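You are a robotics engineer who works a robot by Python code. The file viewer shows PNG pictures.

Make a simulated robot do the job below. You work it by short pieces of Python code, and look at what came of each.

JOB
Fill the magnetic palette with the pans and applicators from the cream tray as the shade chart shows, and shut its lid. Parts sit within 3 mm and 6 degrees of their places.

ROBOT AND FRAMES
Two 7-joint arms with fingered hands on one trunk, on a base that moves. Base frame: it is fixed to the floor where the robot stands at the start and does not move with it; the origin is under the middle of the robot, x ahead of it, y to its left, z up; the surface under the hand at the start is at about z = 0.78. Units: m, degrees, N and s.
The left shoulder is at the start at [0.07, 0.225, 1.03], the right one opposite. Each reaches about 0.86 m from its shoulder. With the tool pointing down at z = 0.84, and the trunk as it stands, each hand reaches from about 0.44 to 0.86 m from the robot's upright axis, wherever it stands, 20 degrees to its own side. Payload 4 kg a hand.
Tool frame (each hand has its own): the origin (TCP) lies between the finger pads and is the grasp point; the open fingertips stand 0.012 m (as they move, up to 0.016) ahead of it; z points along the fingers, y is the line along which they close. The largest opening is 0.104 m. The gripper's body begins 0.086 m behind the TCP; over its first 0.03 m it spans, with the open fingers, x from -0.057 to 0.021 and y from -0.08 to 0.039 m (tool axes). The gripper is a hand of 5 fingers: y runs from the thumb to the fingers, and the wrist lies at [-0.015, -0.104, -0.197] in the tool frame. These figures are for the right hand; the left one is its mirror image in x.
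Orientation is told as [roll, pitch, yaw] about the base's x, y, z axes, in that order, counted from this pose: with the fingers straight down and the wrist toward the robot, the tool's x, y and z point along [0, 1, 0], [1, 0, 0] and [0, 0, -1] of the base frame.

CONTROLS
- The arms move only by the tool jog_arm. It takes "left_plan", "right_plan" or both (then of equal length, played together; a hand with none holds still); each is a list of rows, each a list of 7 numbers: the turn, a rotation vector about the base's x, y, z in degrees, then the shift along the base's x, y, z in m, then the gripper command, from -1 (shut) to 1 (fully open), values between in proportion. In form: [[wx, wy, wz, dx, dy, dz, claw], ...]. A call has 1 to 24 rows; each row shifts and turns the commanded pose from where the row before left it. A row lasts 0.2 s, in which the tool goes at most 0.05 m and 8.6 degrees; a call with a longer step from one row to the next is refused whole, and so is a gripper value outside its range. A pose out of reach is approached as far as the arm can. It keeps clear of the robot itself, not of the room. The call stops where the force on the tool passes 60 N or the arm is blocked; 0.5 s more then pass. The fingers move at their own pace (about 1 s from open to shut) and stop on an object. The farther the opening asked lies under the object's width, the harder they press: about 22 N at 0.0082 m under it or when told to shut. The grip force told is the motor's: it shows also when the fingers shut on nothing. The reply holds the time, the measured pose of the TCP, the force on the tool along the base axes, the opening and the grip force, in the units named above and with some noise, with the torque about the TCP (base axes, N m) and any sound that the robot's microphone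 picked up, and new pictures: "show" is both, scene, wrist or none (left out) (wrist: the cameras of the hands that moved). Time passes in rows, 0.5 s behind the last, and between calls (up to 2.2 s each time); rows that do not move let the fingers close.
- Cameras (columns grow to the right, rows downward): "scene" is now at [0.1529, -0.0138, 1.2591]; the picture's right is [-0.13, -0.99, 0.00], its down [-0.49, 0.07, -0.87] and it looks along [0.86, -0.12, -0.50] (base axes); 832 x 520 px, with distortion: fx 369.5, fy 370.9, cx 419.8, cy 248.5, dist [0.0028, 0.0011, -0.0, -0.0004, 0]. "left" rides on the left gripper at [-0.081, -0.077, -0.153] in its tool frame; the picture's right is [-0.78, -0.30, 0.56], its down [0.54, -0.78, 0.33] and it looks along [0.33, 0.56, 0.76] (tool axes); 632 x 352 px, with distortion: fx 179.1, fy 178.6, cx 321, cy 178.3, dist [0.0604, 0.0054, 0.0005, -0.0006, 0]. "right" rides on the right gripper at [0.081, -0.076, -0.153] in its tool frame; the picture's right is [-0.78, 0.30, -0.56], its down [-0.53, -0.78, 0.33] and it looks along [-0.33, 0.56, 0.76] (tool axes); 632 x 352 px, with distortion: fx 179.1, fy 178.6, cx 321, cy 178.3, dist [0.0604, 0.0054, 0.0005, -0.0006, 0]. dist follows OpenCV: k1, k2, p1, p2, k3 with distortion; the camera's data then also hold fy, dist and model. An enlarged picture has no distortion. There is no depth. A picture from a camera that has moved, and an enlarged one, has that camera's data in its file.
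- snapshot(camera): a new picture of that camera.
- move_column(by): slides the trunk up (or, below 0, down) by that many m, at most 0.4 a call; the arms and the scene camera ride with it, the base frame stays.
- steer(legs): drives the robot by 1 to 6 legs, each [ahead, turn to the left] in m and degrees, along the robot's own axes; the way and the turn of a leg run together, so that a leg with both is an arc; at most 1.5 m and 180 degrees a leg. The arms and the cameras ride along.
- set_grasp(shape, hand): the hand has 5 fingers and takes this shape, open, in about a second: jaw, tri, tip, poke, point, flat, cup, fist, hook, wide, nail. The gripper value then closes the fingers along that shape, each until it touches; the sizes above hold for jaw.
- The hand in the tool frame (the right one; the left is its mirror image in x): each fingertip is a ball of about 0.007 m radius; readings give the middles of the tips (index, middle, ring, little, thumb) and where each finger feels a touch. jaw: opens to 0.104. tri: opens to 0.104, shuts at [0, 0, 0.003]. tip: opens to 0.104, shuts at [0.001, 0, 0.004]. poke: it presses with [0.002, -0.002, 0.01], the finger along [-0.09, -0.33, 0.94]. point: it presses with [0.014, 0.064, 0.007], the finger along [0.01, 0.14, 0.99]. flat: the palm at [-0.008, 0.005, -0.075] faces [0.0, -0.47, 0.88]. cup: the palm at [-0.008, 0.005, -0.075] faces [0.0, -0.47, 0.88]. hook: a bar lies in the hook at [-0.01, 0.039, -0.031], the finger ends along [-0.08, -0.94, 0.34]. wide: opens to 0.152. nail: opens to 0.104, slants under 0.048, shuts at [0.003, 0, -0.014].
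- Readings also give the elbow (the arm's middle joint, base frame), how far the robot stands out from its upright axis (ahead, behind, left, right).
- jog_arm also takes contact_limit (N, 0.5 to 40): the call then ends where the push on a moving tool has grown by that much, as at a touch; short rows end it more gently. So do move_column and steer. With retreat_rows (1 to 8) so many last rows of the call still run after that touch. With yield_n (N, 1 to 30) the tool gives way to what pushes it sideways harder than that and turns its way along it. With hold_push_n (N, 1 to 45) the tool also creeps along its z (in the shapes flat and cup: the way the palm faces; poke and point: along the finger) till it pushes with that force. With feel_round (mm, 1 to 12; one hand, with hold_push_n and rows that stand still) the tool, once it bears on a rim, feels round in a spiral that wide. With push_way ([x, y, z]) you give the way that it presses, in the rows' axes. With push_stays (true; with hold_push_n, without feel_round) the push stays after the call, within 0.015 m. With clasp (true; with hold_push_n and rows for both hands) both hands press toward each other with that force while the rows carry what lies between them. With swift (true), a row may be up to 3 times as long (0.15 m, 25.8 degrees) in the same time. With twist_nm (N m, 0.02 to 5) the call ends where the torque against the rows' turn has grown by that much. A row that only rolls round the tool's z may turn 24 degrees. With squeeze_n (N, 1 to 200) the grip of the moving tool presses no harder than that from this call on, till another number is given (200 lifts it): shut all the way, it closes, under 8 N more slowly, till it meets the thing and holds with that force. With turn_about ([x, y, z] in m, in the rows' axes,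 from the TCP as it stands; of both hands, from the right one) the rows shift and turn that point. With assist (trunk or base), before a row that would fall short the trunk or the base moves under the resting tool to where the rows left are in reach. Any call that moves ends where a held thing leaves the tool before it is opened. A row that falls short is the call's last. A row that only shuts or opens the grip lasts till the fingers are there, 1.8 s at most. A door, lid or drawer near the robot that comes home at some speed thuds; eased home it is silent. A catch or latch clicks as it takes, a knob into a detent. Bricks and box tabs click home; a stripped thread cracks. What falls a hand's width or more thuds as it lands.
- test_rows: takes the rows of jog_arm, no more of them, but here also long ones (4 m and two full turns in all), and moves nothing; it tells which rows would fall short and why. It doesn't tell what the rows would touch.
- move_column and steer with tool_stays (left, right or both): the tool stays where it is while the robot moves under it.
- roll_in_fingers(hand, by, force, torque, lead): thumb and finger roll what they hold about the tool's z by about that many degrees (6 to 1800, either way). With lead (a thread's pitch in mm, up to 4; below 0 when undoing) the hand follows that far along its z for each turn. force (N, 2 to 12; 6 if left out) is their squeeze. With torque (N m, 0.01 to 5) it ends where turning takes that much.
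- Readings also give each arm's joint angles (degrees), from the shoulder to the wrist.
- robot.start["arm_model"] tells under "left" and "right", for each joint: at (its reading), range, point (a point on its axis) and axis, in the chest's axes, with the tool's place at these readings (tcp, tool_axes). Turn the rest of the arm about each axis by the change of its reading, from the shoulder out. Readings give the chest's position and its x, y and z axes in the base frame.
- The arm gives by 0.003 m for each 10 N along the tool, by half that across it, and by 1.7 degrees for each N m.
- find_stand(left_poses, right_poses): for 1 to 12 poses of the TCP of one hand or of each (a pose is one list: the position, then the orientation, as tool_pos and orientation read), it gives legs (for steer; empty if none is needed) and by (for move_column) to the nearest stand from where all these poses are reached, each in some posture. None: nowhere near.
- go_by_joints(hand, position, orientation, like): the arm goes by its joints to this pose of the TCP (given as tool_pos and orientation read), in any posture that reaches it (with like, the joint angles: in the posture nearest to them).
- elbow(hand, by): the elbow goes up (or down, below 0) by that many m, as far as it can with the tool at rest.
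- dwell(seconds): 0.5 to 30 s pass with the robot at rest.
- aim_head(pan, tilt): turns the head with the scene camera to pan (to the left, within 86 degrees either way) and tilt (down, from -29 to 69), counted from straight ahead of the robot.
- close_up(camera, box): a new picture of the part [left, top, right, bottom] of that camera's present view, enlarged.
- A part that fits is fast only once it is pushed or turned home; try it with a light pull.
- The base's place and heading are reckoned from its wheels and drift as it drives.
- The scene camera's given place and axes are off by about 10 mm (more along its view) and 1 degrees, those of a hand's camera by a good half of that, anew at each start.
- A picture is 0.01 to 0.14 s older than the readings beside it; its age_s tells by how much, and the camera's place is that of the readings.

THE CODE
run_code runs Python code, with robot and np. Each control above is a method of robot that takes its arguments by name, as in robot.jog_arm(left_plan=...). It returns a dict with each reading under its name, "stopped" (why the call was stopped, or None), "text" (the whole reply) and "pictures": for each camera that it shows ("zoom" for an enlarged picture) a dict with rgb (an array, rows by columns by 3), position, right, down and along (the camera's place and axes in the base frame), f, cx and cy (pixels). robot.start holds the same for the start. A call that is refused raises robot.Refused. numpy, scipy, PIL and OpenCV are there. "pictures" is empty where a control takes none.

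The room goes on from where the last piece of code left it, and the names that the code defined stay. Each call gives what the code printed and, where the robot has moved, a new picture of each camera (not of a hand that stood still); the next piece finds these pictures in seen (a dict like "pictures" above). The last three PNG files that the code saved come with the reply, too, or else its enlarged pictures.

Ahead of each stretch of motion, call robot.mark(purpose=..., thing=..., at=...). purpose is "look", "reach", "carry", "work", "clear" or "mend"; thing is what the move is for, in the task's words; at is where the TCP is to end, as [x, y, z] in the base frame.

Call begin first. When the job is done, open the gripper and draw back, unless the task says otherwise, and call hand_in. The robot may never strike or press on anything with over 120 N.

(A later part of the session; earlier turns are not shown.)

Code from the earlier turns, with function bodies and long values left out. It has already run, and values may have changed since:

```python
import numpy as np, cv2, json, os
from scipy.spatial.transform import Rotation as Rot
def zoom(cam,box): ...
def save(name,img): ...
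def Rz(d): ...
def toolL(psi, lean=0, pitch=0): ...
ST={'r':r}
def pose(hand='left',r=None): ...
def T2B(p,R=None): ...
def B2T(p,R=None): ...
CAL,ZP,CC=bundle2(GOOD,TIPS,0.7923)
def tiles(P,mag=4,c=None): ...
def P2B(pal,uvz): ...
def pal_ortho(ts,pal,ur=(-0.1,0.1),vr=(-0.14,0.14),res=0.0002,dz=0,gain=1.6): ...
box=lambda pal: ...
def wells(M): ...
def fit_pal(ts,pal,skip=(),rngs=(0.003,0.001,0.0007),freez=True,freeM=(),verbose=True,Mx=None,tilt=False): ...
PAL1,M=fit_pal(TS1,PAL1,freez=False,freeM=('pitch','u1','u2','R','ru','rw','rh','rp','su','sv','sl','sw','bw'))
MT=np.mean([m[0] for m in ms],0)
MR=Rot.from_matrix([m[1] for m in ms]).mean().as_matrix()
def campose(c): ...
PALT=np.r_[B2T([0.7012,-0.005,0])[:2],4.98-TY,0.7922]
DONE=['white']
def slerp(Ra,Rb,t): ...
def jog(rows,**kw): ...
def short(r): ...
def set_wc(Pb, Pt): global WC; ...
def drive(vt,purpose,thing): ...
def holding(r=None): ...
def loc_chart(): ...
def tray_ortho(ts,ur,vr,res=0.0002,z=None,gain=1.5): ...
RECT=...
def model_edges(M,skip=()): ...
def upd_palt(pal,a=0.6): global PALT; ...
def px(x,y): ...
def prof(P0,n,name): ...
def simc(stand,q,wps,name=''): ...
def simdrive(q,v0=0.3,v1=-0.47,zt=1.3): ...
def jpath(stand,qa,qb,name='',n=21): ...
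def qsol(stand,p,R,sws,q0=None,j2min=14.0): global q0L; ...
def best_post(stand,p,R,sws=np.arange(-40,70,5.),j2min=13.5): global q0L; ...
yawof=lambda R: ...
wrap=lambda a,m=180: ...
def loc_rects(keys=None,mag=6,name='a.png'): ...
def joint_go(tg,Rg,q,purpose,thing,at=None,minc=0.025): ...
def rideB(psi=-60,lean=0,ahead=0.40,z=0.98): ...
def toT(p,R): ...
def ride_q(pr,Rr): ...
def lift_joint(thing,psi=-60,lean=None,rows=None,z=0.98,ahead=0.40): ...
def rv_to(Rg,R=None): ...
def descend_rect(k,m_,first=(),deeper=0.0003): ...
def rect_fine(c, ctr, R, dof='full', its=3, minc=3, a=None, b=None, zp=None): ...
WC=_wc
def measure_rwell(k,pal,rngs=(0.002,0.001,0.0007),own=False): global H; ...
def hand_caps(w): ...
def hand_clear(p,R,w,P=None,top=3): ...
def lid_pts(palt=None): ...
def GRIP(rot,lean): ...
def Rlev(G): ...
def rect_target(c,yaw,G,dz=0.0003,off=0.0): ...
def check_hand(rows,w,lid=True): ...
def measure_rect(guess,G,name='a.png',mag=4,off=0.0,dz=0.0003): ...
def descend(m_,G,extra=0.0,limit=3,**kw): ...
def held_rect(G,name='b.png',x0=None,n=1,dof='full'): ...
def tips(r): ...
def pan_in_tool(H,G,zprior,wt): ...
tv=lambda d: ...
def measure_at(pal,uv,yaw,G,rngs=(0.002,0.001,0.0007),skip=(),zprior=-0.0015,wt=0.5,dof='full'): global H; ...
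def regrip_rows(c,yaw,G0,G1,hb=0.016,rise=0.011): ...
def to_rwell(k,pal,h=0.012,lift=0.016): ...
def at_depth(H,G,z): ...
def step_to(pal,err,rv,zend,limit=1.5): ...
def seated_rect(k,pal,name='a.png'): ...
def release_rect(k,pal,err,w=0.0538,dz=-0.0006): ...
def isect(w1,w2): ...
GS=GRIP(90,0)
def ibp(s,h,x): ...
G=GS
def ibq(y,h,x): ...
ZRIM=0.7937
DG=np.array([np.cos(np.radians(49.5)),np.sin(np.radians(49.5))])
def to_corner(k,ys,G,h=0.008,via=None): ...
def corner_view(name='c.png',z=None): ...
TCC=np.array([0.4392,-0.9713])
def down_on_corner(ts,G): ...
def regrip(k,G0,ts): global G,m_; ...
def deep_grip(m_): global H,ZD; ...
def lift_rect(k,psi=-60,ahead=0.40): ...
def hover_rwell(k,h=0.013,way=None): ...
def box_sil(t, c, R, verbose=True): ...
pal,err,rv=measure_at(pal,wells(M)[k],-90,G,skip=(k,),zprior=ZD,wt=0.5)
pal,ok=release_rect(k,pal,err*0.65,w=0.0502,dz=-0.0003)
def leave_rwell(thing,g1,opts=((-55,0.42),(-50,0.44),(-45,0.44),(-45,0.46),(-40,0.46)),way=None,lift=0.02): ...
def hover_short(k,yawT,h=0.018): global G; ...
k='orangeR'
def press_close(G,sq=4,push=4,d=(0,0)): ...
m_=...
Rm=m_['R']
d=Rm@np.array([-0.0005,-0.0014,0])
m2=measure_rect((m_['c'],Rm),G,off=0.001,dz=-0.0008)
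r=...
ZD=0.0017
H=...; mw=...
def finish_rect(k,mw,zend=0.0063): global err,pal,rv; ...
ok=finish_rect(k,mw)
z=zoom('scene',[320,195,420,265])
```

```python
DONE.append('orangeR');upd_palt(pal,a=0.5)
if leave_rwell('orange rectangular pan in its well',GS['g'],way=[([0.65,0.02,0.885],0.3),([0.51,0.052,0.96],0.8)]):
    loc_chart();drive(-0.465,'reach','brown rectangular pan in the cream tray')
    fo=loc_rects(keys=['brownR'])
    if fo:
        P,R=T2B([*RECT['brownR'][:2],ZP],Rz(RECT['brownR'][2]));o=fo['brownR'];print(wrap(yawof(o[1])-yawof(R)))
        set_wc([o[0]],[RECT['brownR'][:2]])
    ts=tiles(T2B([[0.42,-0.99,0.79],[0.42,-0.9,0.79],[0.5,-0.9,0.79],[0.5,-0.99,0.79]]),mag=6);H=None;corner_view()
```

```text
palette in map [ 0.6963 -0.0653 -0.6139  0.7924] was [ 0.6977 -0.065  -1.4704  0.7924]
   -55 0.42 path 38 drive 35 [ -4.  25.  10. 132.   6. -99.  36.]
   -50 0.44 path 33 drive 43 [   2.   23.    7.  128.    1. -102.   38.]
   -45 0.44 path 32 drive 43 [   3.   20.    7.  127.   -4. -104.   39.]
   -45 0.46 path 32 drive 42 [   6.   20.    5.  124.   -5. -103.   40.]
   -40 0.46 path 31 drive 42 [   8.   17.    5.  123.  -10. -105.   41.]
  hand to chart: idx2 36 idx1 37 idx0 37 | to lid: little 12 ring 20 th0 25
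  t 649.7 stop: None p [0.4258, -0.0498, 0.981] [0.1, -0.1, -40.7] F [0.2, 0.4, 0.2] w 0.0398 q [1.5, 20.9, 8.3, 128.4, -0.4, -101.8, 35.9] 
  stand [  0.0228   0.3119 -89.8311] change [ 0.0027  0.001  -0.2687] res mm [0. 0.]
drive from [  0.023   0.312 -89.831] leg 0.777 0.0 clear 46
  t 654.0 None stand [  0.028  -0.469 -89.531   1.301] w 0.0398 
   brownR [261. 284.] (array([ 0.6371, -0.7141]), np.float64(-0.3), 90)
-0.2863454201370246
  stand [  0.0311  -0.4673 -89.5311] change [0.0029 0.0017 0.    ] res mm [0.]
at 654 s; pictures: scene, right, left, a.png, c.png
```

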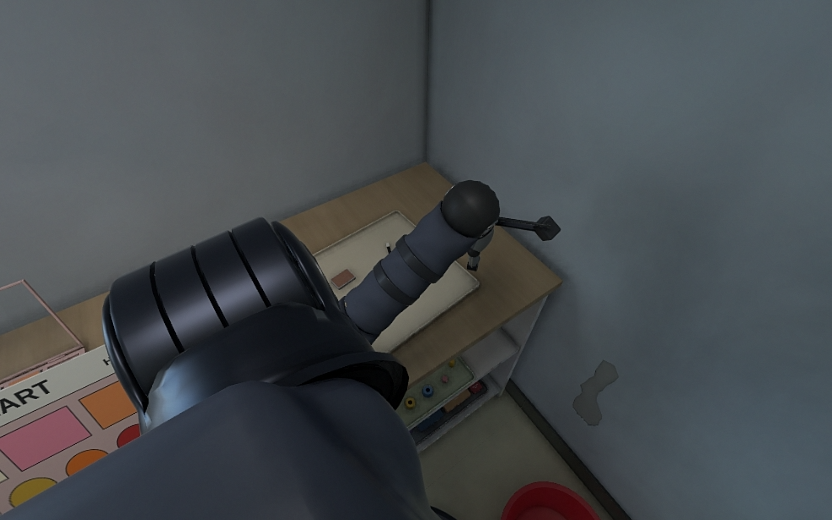

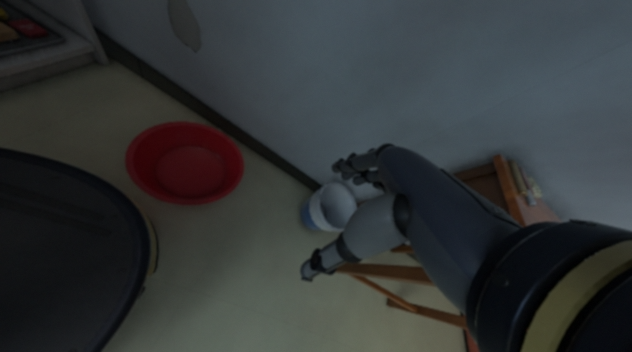

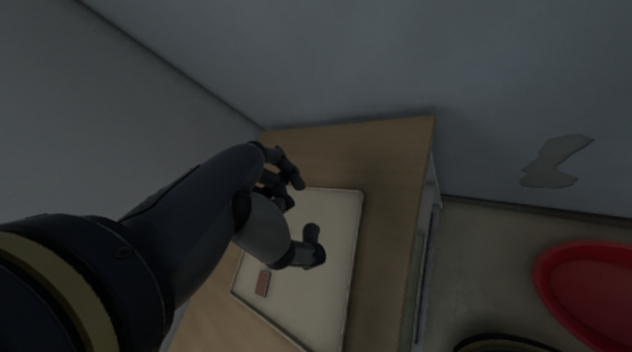

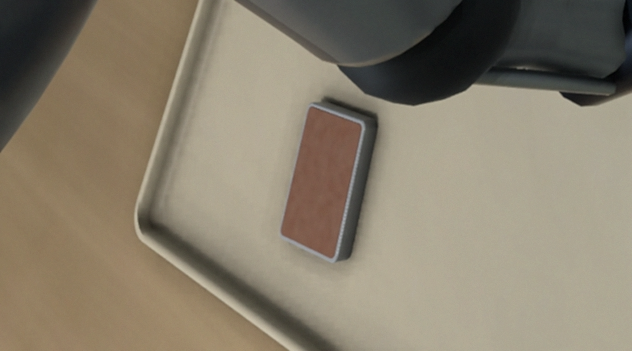

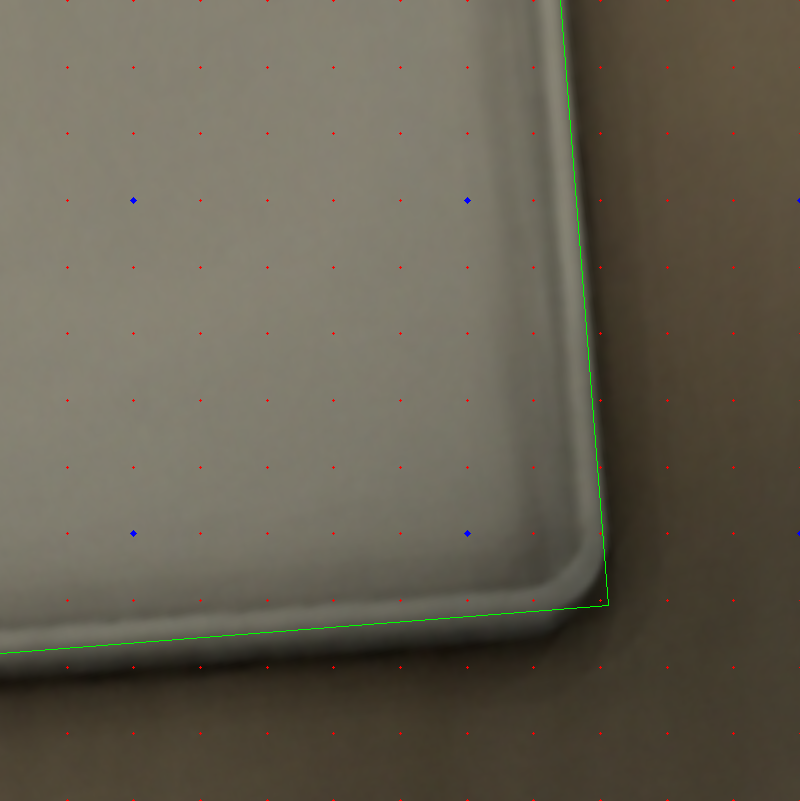

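```python
k='brownR';m_=hover_short(k,99.1)
if m_ and np.linalg.norm(m_['d'][:2])<0.007:
    cA=robot.snapshot(camera='left')['pictures']['left'];ZB1=tiles(T2B([[0.49,-0.80,0.788],[0.58,-0.80,0.788],[0.6,-0.83,0.788],[0.68,-0.87,0.788]]),mag=5);WCZ2=WC.copy()
    m2=descend(m_,G)
    save('c.png',tray_ortho(ZB1,(0.48,0.69),(-0.89,-0.77),res=0.0002,z=0.789,gain=1.6))
```

```text
rows 11 clear [ 53.  44. 176. 206. 236. 241.] swivel end 27 q end [-15.  13.  39.  98. -16. -77.  66.]
every row is in reach
  t 656.7 stop: None p [0.756, -0.59, 0.7947] [0.0, -1.6, 18.5] F [-0.4, -0.5, 0.6] w 0.0398 q [-15.0, 12.5, 39.7, 98.1, -15.8, -76.6, 65.9] 
   clear now (np.float64(0.04423588909238947), np.float64(26.764026918279644))
  pan [ 0.6373 -0.7118  0.792 ] yaw 98.9 [1, 30, 2, 34] mad 0.054 size [23.34 16.37] | to go (pan axes) mm [  1.6   1.5 -18.2] turn [ 0.2 -0.2 -0.3]
  t 658.1 stop: None p [0.7541, -0.5907, 0.7783] [0.2, -2.1, 18.1] F [-0.8, -0.5, 1.5] w 0.0398 q [-14.8, 11.9, 38.8, 95.2, -17.2, -73.6, 67.1] 
  touch [None, None, None, None, [0.0009, -0.0276, -0.0065]] tips [-0.0008, 0.0266, -0.0139] [-0.0011, -0.0261, -0.0139]
  pan [ 0.638 -0.712  0.792] yaw 99.0 [1, 30, 34, 11] mad 0.044 size [23.32 16.35] | to go (pan axes) mm [ 0.5 -0.1  0.2] turn [-0.3  0.1  0.3]
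at 658 s; pictures: scene, left, a.png, c.png
```

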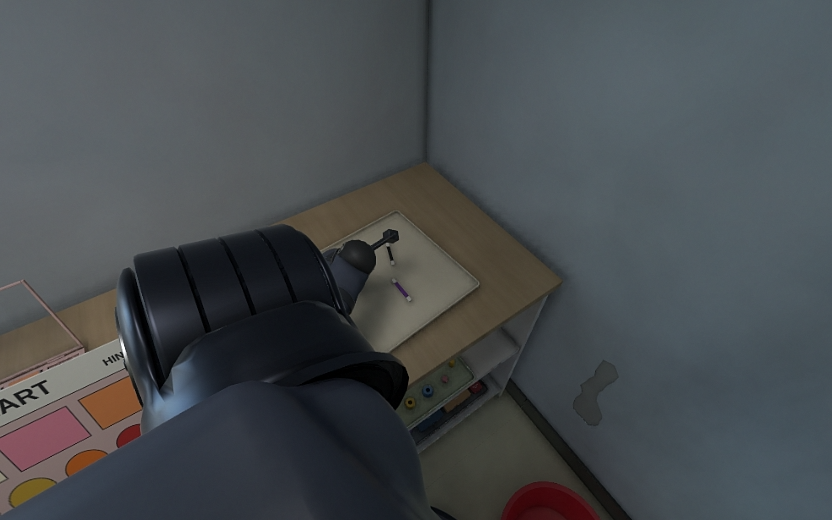

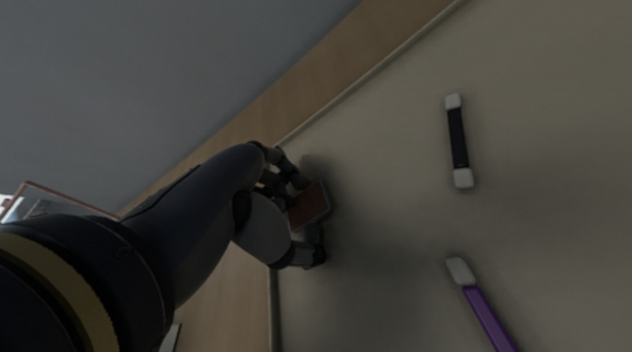

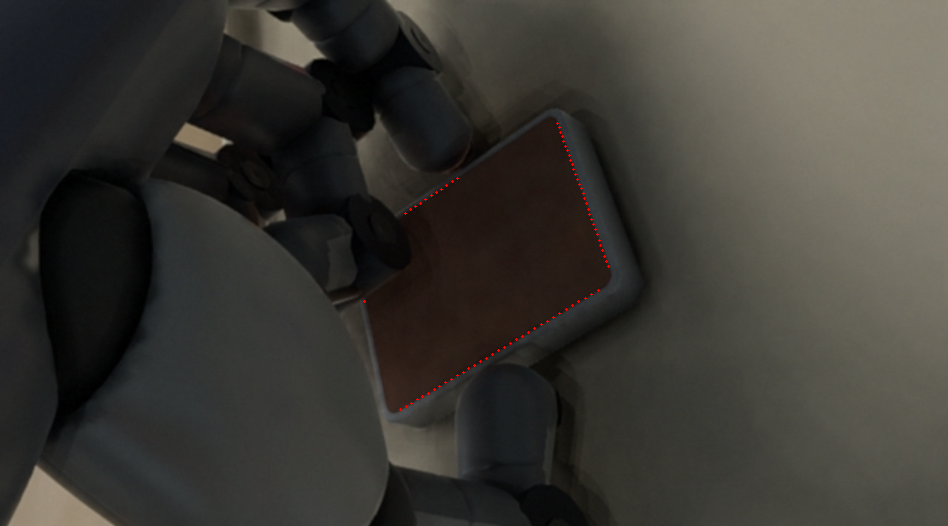

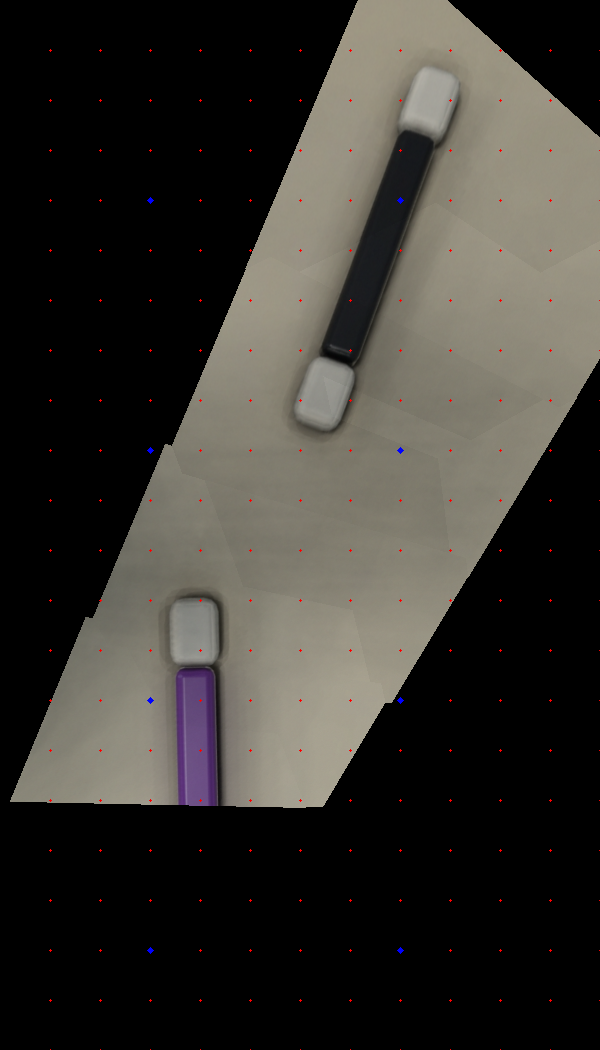

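```python
CP=np.r_[TCC+0.0165*DG,ZRIM+0.0075]
H=press_close(G,d=m2['d'][:2]*0.5)
if holding() and H is not None and (Rlev(G)@(H[0]-G['PB']))[2]>-0.0025:
    r=to_corner(k,139.5,G)
    if r and holding(): H=held_rect(G,x0=H) or H;ts=corner_view()
```

```text
t 659.8 stop: None p [0.7545, -0.5911, 0.7782] [0.2, -1.8, 18.0] F [-1.4, -1.1, 5.2] w 0.0312 q [-14.7, 12.0, 38.9, 94.9, -17.0, -73.4, 67.0] 
  tips [-0.0025, 0.0223, -0.0128] [-0.002, -0.0253, -0.0151] ff 3.9 touch [[-0.0018, 0.0164, -0.0147], None, None, None, [0.0006, -0.0218, -0.0101]]
  held rect: top centre rel. ball line (pan axes) mm [ 0.88 -0.5  -1.17] turn [-0.2 -0.2 -0.7] [20, 30, 28, 29] mad 0.025
rows 12 clear [ 76.  43. 175. 205. 248. 245.] swivel end 14 q end [  33.   12.   -3.   50.  -17. -110.  129.]
every row is in reach
  t 662.6 stop: None p [0.6082, -0.8643, 0.7937] [-0.2, -2.3, 58.5] F [-0.2, -0.1, 0.0] w 0.0306 q [34.8, 2.0, 20.5, 50.0, -43.7, -104.1, 119.5] 
  tips [-0.0025, 0.0223, -0.0128] [-0.002, -0.024, -0.0145] ff 4.3 touch [[-0.0019, 0.0183, -0.0131], None, None, None, [-0.0015, -0.0179, -0.0141]]
  held rect: top centre rel. ball line (pan axes) mm [ 0.9  -0.93 -1.87] turn [-0.2 -0.7 -0.4] [20, 30, 26, 29] mad 0.023
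  pan centre [ 0.4508 -0.9612  0.8063] want [ 0.4499 -0.9588  0.8012]
at 663 s; pictures: scene, left, a.png, b.png, c.png
```

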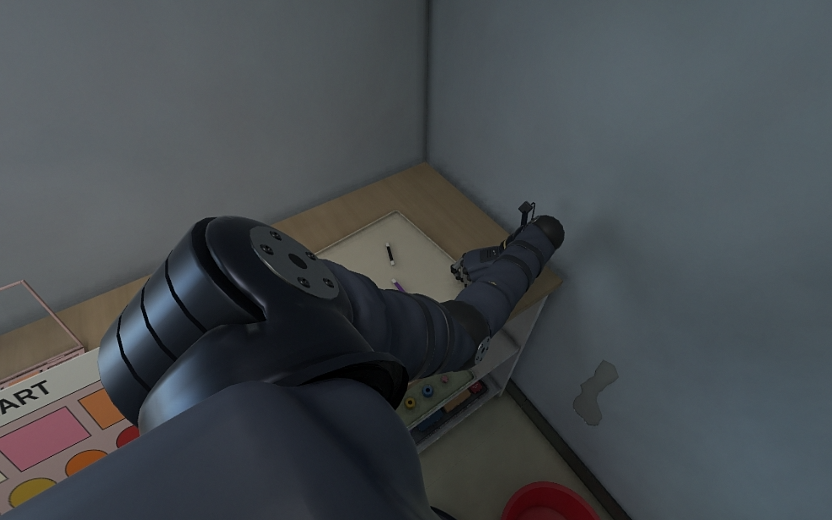

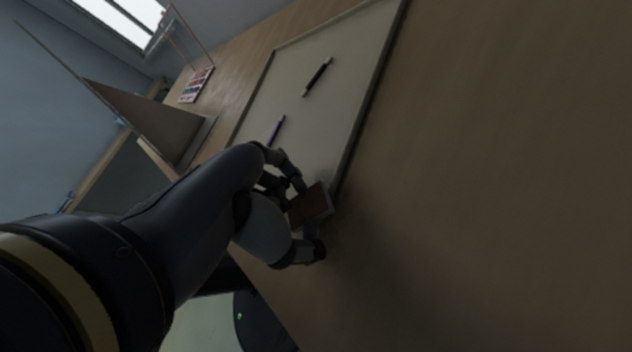

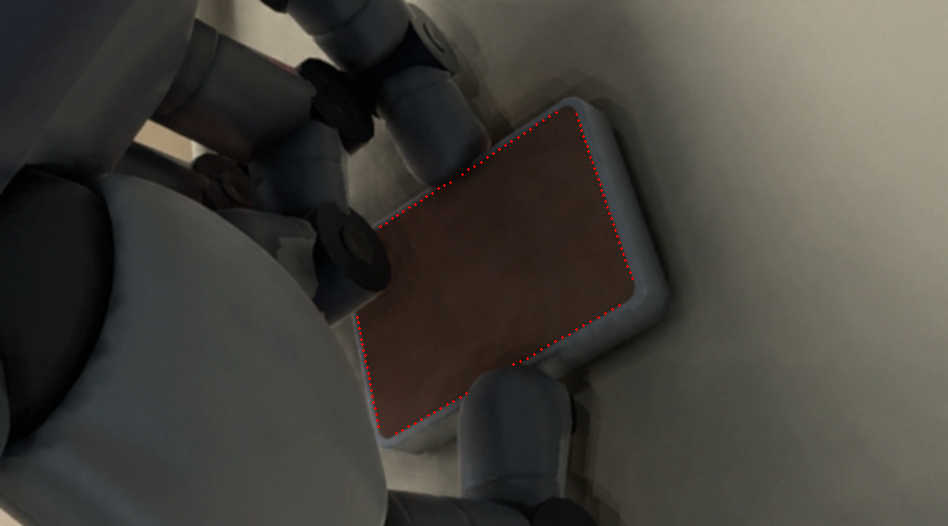

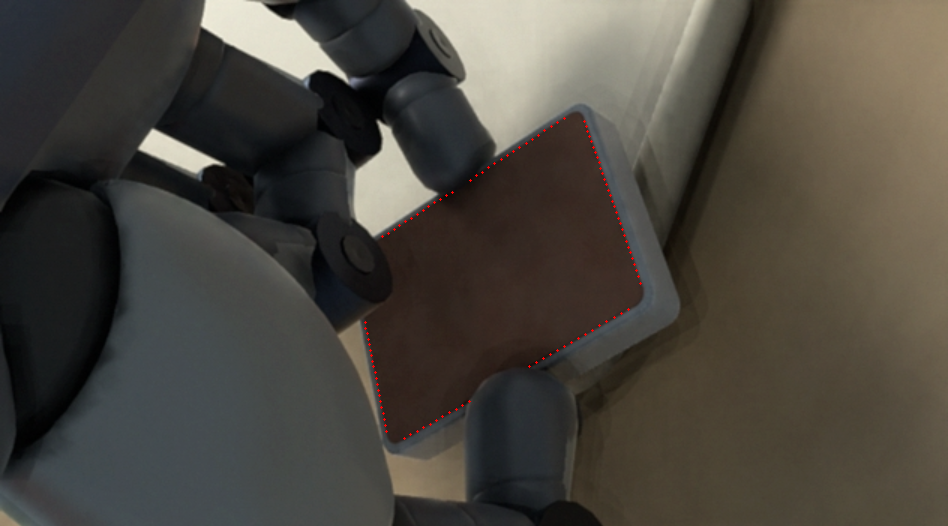

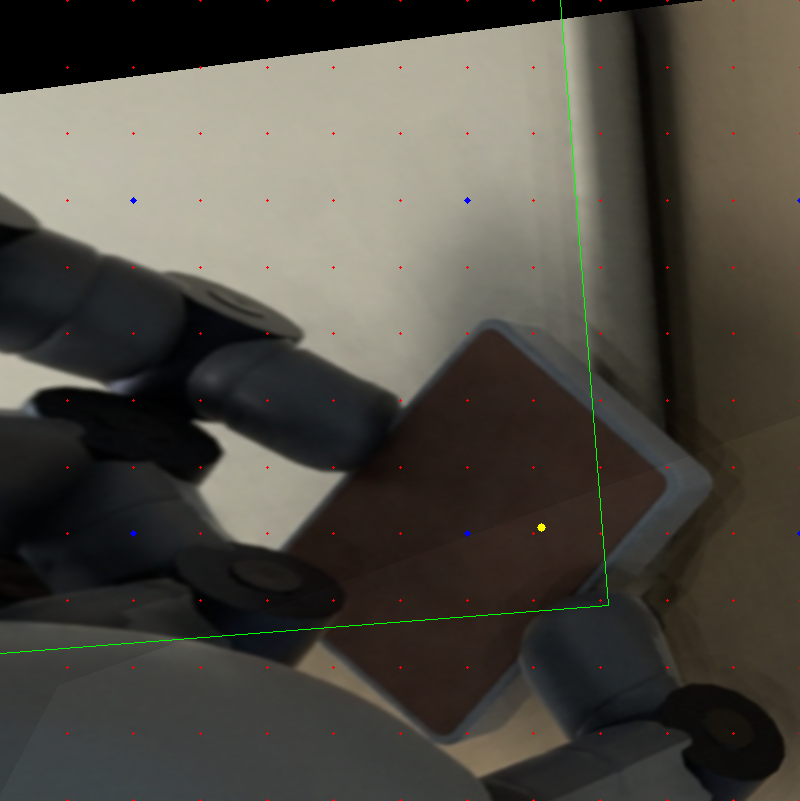

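```python
CP=CP+[0,-0.001,-0.0007]
r=down_on_corner(ts,G);H=held_rect(G,x0=H) or H;ts=corner_view()
pt,Rt=campose(ts[0]);q_=B2T(pt+Rt@H[0]);m_=None
if np.linalg.norm(q_[:2]-CP[:2])<0.003 and abs(q_[2]-0.8008)<0.0018:
    H=(H[0]+Rt.T@np.array([0,0,0.8017-q_[2]]),H[1]);m_=regrip(k,G,ts)
```

```text
t 664.0 stop: stopped in row 4 (left hand): the force on the tool changed by as much as was asked; the commanded pose now lies on the row's line, as far along as the tool got p [0.6056, -0.866, 0.7875] [-0.1, -2.1, 58.9] F [0.4, -0.2, 0.0] w 0.0307 q [35.1, 2.1, 20.8, 48.5, -43.6, -103.3, 120.5] 
  tips [-0.0025, 0.0223, -0.0128] [-0.002, -0.024, -0.0145] ff 4.3 touch [[-0.0024, 0.0188, -0.0143], None, None, None, [-0.0004, -0.0176, -0.0132]]
  held rect: top centre rel. ball line (pan axes) mm [ 0.89 -1.1  -1.47] turn [ 0.2 -0.4 -0.5] [20, 30, 26, 28] mad 0.022
  pan centre [ 0.4494 -0.9588  0.8007] want [ 0.4499 -0.9598  0.8005]
rows 15 clear [102. 102. 406. 438. 387. 429.] swivel end 47 q end [ 16.  32. -27.  84.  -6. -88.  63.]
every row is in reach
  t 668.0 stop: None p [0.612, -0.8619, 0.8061] [20.3, -0.3, -32.0] F [-1.2, -0.2, -0.7] w 0.0506 q [11.3, 17.9, -6.9, 84.1, -22.0, -84.5, 47.0] 
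  tips [-0.0003, 0.0325, -0.0132] [-0.0015, -0.033, -0.013] ff 0.0 touch None
  pan [ 0.4508 -0.959   0.8017] yaw -40.5 [30, 23, 22, 34] mad 0.053 size [23.5  16.57] | to go (pan axes) mm [  0.4   0.6 -18.3] turn [-0.3  0.1  0.6]
at 668 s; pictures: scene, left, b.png, c.png, a.png
```

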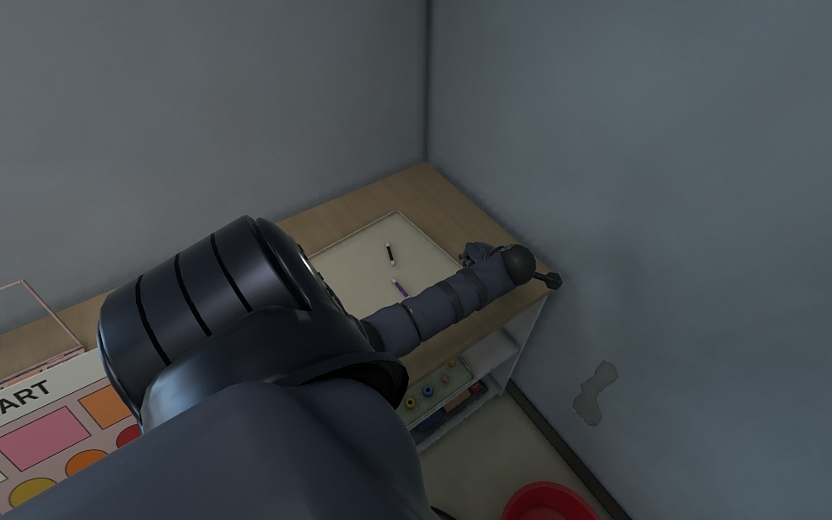

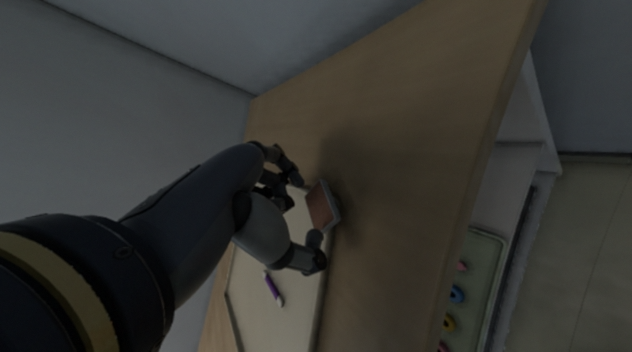

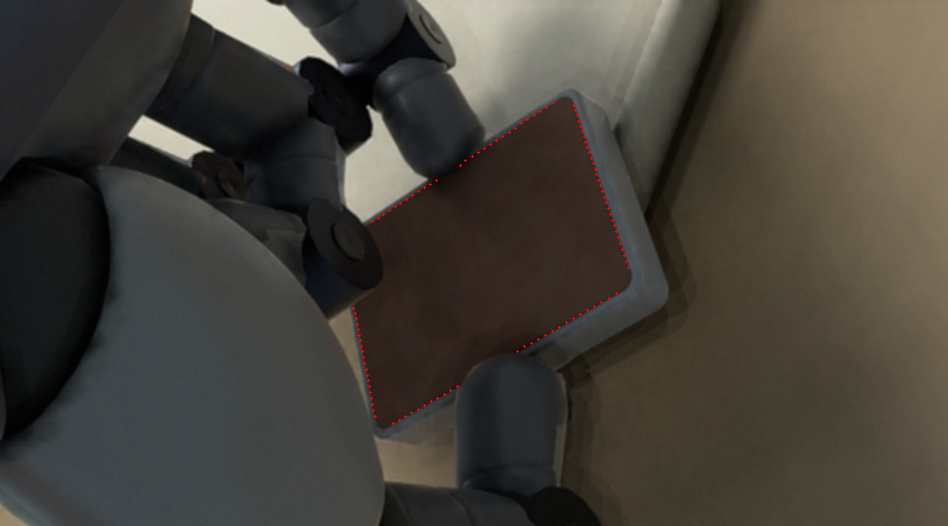

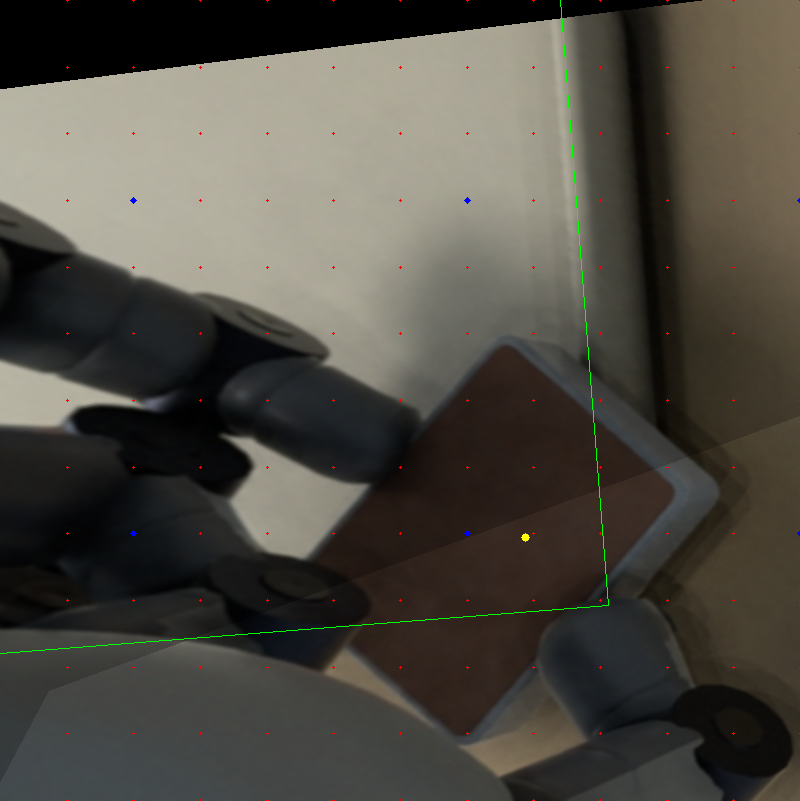

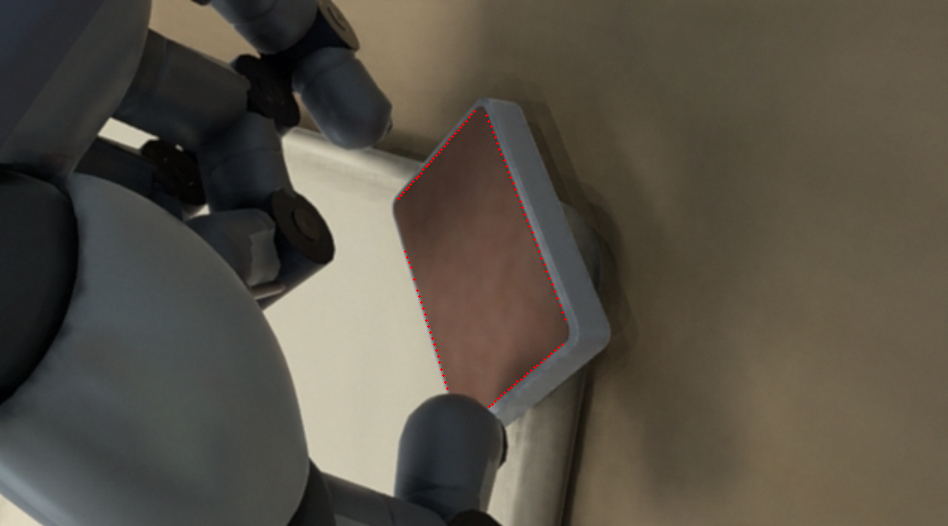

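```python
if deep_grip(m_):
    dep=(Rlev(G)@(H[0]-G['PB']))[2];print(dep)
    if dep>-0.0005 and lift_rect(k): H=held_rect(G,x0=H,name='c.png') or H
WAY4=[([0.51,0.052,0.96],0.2),([0.635,0.025,0.89],0.7),([0.71,-0.07,0.85],1.0)]
for vP in (0.25,0.275,0.30):
    st=[0.024,vP,-90,1.3];w=np.r_[PALT[:2]+wells(M)[k],0.790];Rg=toolL(-91,20,-0.4);R0_=toolL(-60,20,-0.4)
    simc(st,ST['r']['left_joint angles'],[(P,slerp(R0_,Rg,t)) for P,t in WAY4]+[(w+[-0.012,0.004,0.035],Rg),(w,Rg)],'place %.3f'%vP)
```

```text
t 669.4 stop: None p [0.6107, -0.862, 0.7868] [19.8, -0.3, -31.4] F [-0.2, -0.3, 0.4] w 0.0506 q [11.2, 17.2, -6.9, 80.7, -22.6, -81.5, 49.1] 
  touch None tips [-0.0003, 0.0325, -0.0132] [-0.0015, -0.033, -0.013]
  pan [ 0.4506 -0.9592  0.8017] yaw -40.6 [23, 30, 0, 34] mad 0.031 size [23.53 16.68] | to go (pan axes) mm [1.1 0.5 0.3] turn [ 0.1 -0.2  0. ]
  t 670.1 stop: None p [0.6105, -0.8621, 0.7868] [19.6, -0.3, -31.5] F [-0.6, -1.1, -0.6] w 0.0496 q [11.2, 17.2, -6.9, 80.7, -22.6, -81.5, 49.1] 
  tips [-0.0007, 0.0306, -0.0128] [-0.0005, -0.0315, -0.0132] ff 4.0 touch [[-0.0011, 0.0251, -0.0134], None, None, None, [0.0002, -0.0247, -0.0113]]
  depth by plane mm 1.06
  held rect: top centre rel. ball line (pan axes) mm [0.91 0.51 1.97] turn [ 2.3  0.2 -0.2] [30, 30, 18, 34] mad 0.022
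0.001965627068686925
rows 9 clear [ 48.  48. 335. 377. 382. 337.] swivel end 30 q end [  -0.   27.   -3.  131.  -10. -108.   26.]
  drive clear 34
  t 672.5 stop: None p [0.554, -0.7793, 0.9802] [19.8, -0.4, -50.2] F [-0.3, 1.7, -0.7] w 0.05 q [-0.3, 26.9, -2.5, 131.6, -9.7, -108.4, 26.9] 
  tips [-0.0009, 0.0306, -0.013] [-0.0015, -0.0307, -0.0132] ff 3.2 touch [[-0.0009, 0.0246, -0.0132], None, None, None, [-0.0015, -0.0248, -0.0127]]
  held rect: top centre rel. ball line (pan axes) mm [0.82 0.55 1.7 ] turn [ 2.5 -0.1 -0.2] [30, 30, 13, 34] mad 0.031
place 0.250            [195.  96.  58.  63.   7.  67.] sw 91 err 0 n18 [ -1.  61. -14.  49.  97. -21. -59.]
place 0.275            [191.  93.  71.  63.  16.  81.] sw 78 err 0 n17 [  6.  56.  -9.  44.  87. -26. -60.]
place 0.300            [184.  89.  79.  64.  29.  86.] sw 66 err 0 n16 [ 15.  52.  -6.  37.  81. -29. -64.]
at 673 s; pictures: scene, left, a.png, b.png, c.png
```

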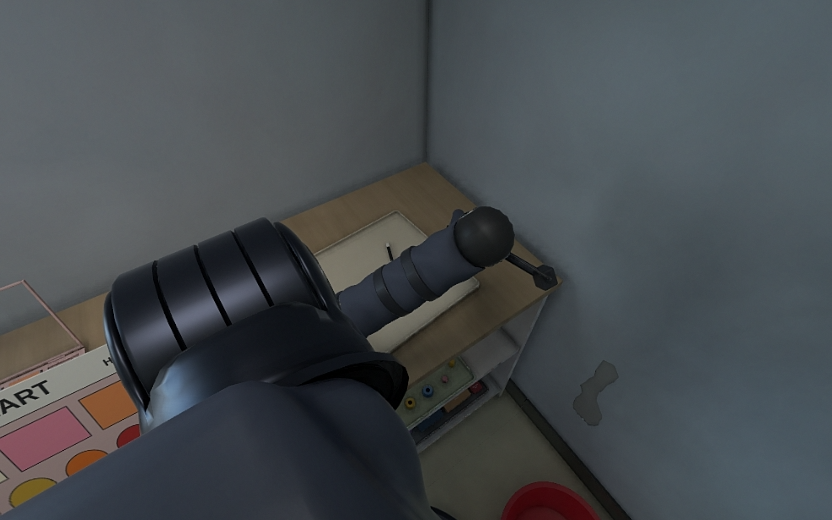

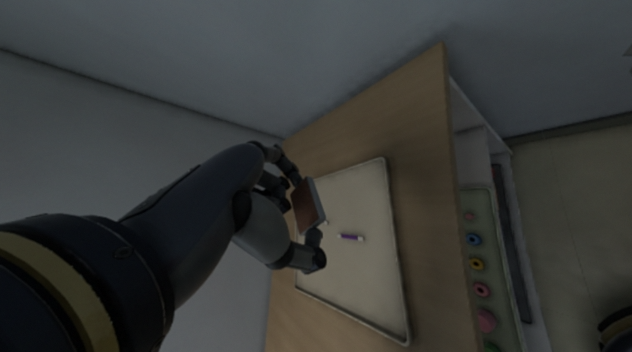

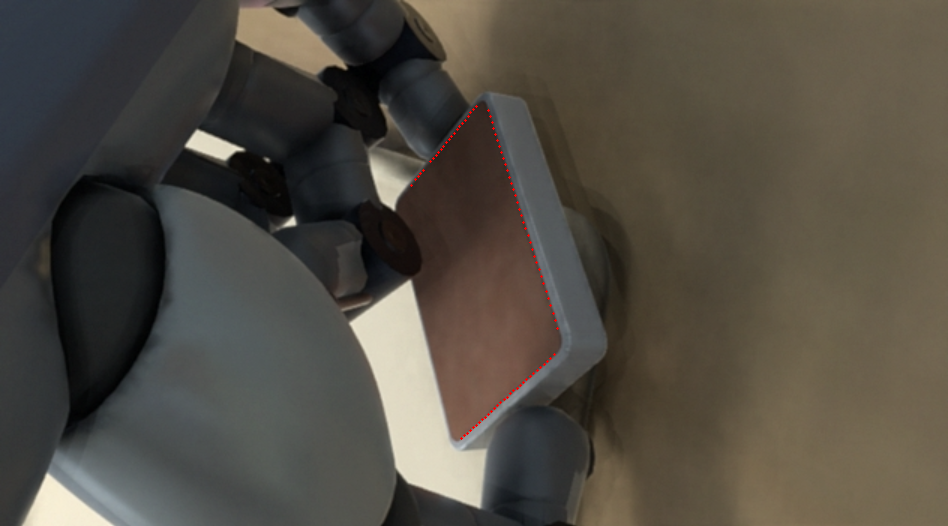

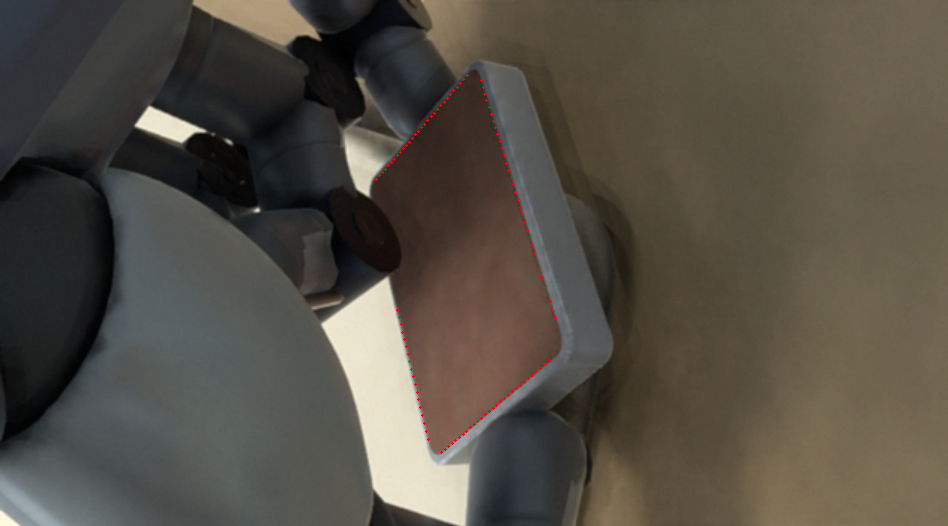

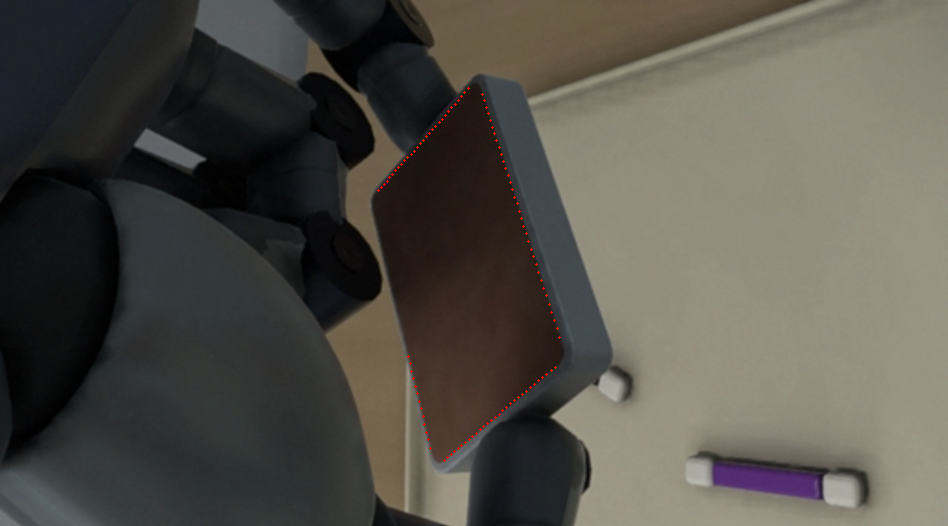

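```python
ZD=0.0018;mw=None
drive(0.305,'carry','brown rectangular pan to its well');tips(ST['r'])
if loc_chart() is not None and holding():
    H=held_rect(G,x0=H,name='a.png') or H
    tilt=np.degrees(Rot.from_matrix(Rlev(G)@H[1]).as_rotvec())[0];G=dict(G);G['lean']=20-float(np.clip(tilt,-3,3));print(G['lean'],np.degrees(Rot.from_matrix(Rlev(G)@H[1]).as_rotvec()))
    mw=hover_rwell(k,way=WAY4)
```

```text
drive from [  0.031  -0.467 -89.531] leg -0.772 -0.45 clear 30
  t 676.5 None stand [  0.025   0.309 -90.131   1.301] w 0.05 
  tips [-0.0009, 0.0306, -0.013] [-0.0015, -0.0307, -0.0132] ff 4.4 touch [[-0.0005, 0.0253, -0.0129], None, None, None, [-0.0006, -0.0252, -0.013]]
  stand [  0.0223   0.3092 -89.9531] change [-0.0032  0.0006  0.178 ] res mm [0. 0.]
  held rect: top centre rel. ball line (pan axes) mm [1.34 1.25 1.13] turn [ 2.4 -0.3 -0.4] [30, 30, 34, 34] mad 0.021
17.593149765726032 [ 0.     -0.2856 -0.4091]
rows 18 clear [179.  85.  81.  63.  36.  89.] swivel end 60 q end [ 19.  51.  -4.  33.  79. -34. -67.]
  hand to chart: idx2 46 idx1 48 idx0 50 | to lid: little 11 ring 21 palmL 25
too tight left hand would fall short: row 4 (row 4: joint 4 at its end (1 is at the shoulder); short by 0.035 m and 1.0 degrees; another posture of the arm reaches the last pose; with assist the robot looks for a place from which the rows are in reach)
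at 677 s; pictures: scene, right, left, a.png
```

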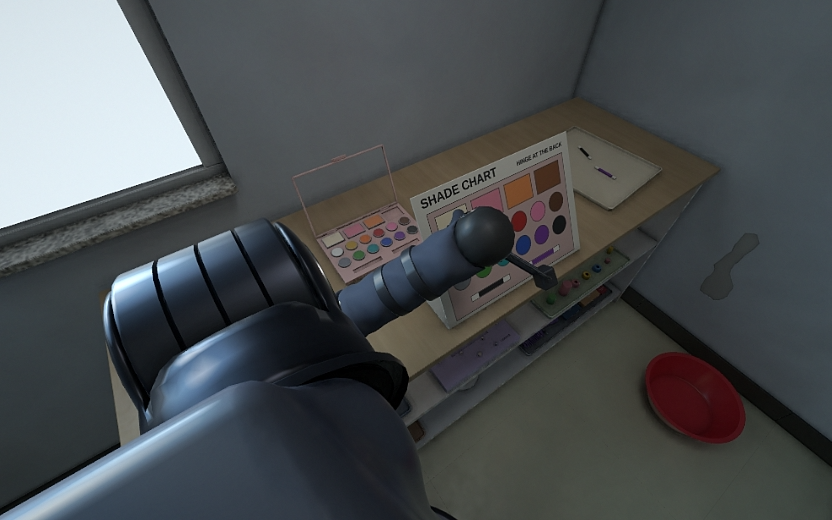

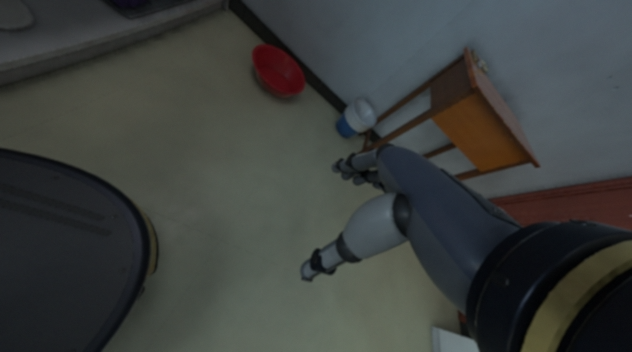

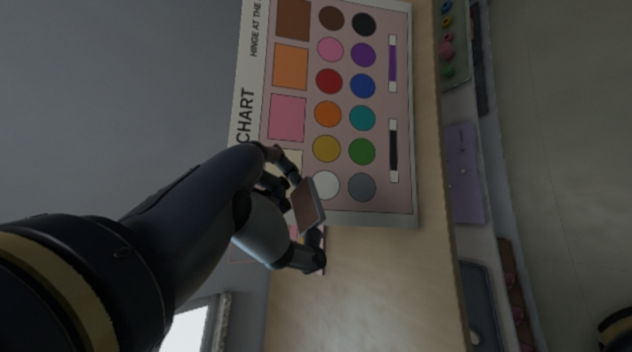

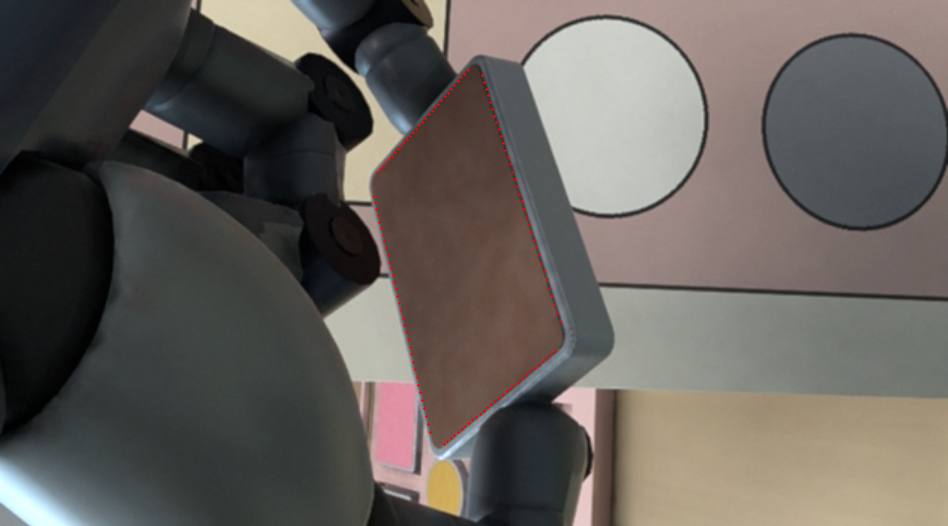

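```python
WAY4=[([0.505,0.04,0.935],0.2),([0.635,0.02,0.88],0.7),([0.71,-0.07,0.848],1.0)]
mw=hover_rwell(k,way=WAY4)
```

```text
rows 17 clear [181.  87.  71.  64.  32.  87.] swivel end 65 q end [ 19.  52.  -9.  33.  84. -32. -66.]
  hand to chart: idx2 36 idx1 38 idx0 41 | to lid: little 11 ring 21 palmL 25
  t 680.5 stop: None p [0.7792, -0.0292, 0.7976] [17.5, -0.1, -82.0] F [0.0, 0.4, 0.5] w 0.0498 q [19.5, 51.8, -7.9, 32.9, 82.3, -32.6, -65.6] 
  tips [-0.0009, 0.0306, -0.013] [-0.0017, -0.0309, -0.0134] ff 3.6 touch [[-0.001, 0.025, -0.0132], None, None, None, [-0.0024, -0.0246, -0.0144]]
pal [0.7096 0.0525 8.323  0.7914] n 40 inl 40 mad mm 0.022
  held rect: top centre rel. ball line (pan axes) mm [ 0.54 -0.85  1.94] turn [-0.1  0.6  1. ] [18, 30, 22, 34] mad 0.037
  pan->place mm [  6.36   1.56 -14.57] turn (palette axes) [-1.  -0.  -0.9]
at 680 s; pictures: scene, left, b.png
```

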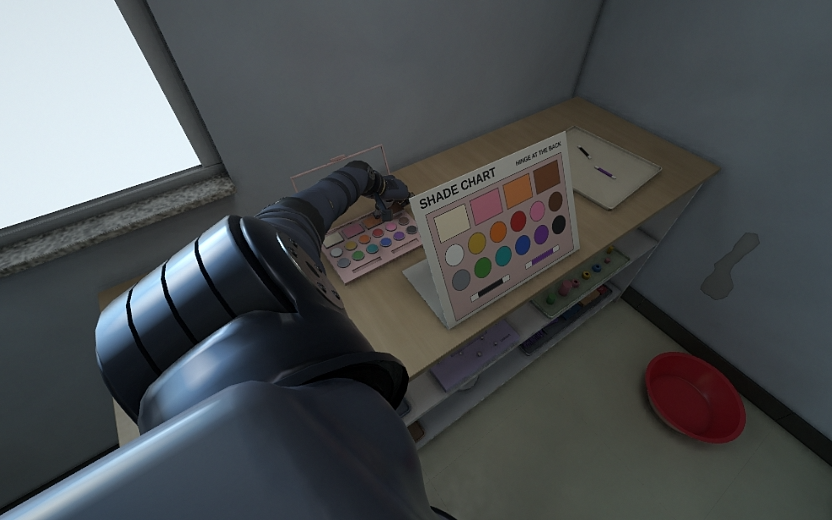

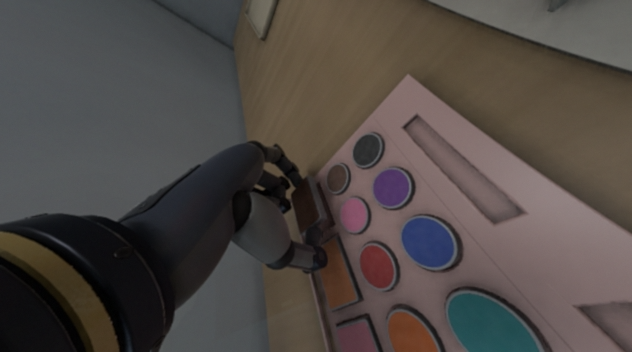

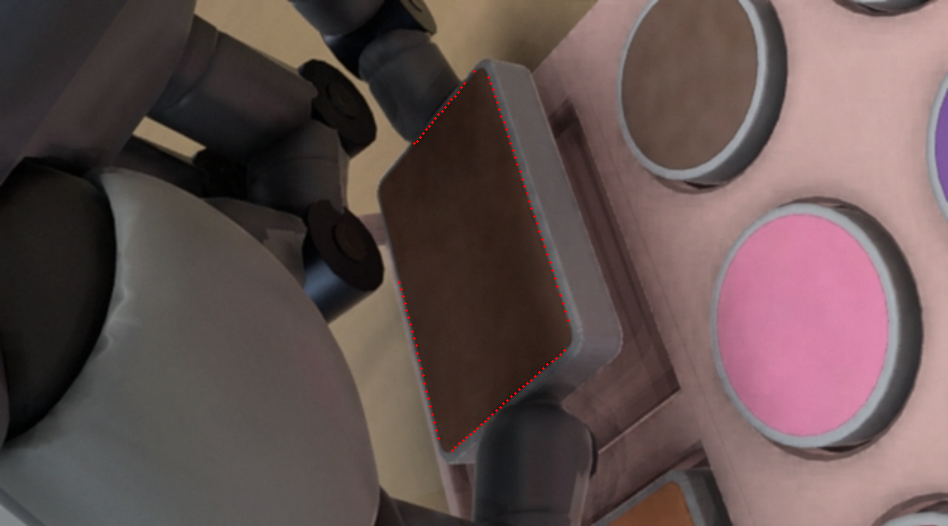

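```python
pal,err,rv=mw
_box0=box
def box(pal):
    # only the part of the palette that the hand camera sees
    U,V=np.meshgrid(np.linspace(-0.095,0.1,14),np.linspace(-0.135,0.135,19));P=P2B(pal,np.stack([U,V,0*U],-1).reshape(-1,3));p,R=pose()
    Q=(P-(p+R@MT))@(R@MR);ok=(Q[:,2]>0.03)&(np.abs(Q[:,0]/Q[:,2])<1.55)&(np.abs(Q[:,1]/Q[:,2])<0.93)&(Q[:,0]/Q[:,2]>-0.25);return P[ok]
ts=tiles(box(pal),mag=3.5);print(len(ts));p2,_=fit_pal(ts,pal,skip=tuple(DONE)+(k,),rngs=(0.003,0.001,0.0007))
def overlay(ts,pal,ur,vr,res=0.0001,name='a.png'):
    im=np.ascontiguousarray(pal_ortho(ts,pal,ur,vr,res=res));P,N,K=model_edges(M)
    for q in P: cv2.circle(im,(int(round((vr[1]-q[1])/res)),int(round((ur[1]-q[0])/res))),1,(0,255,0),-1)
    save(name,im)
overlay(ts,p2,(-0.09,0.085),(-0.135,0.0),res=0.00014)
E,ok,K,res=fit_pal.last;print({kk:int((K[ok]==kk).sum()) for kk in set(K)})
```

```text
8
pal [0.7092 0.0533 8.407  0.7924] n 83 inl 83 mad mm 0.052
{np.str_('blackA'): 0, np.str_('body'): 41, np.str_('purpleA'): 42}
at 680 s; pictures: a.png
```

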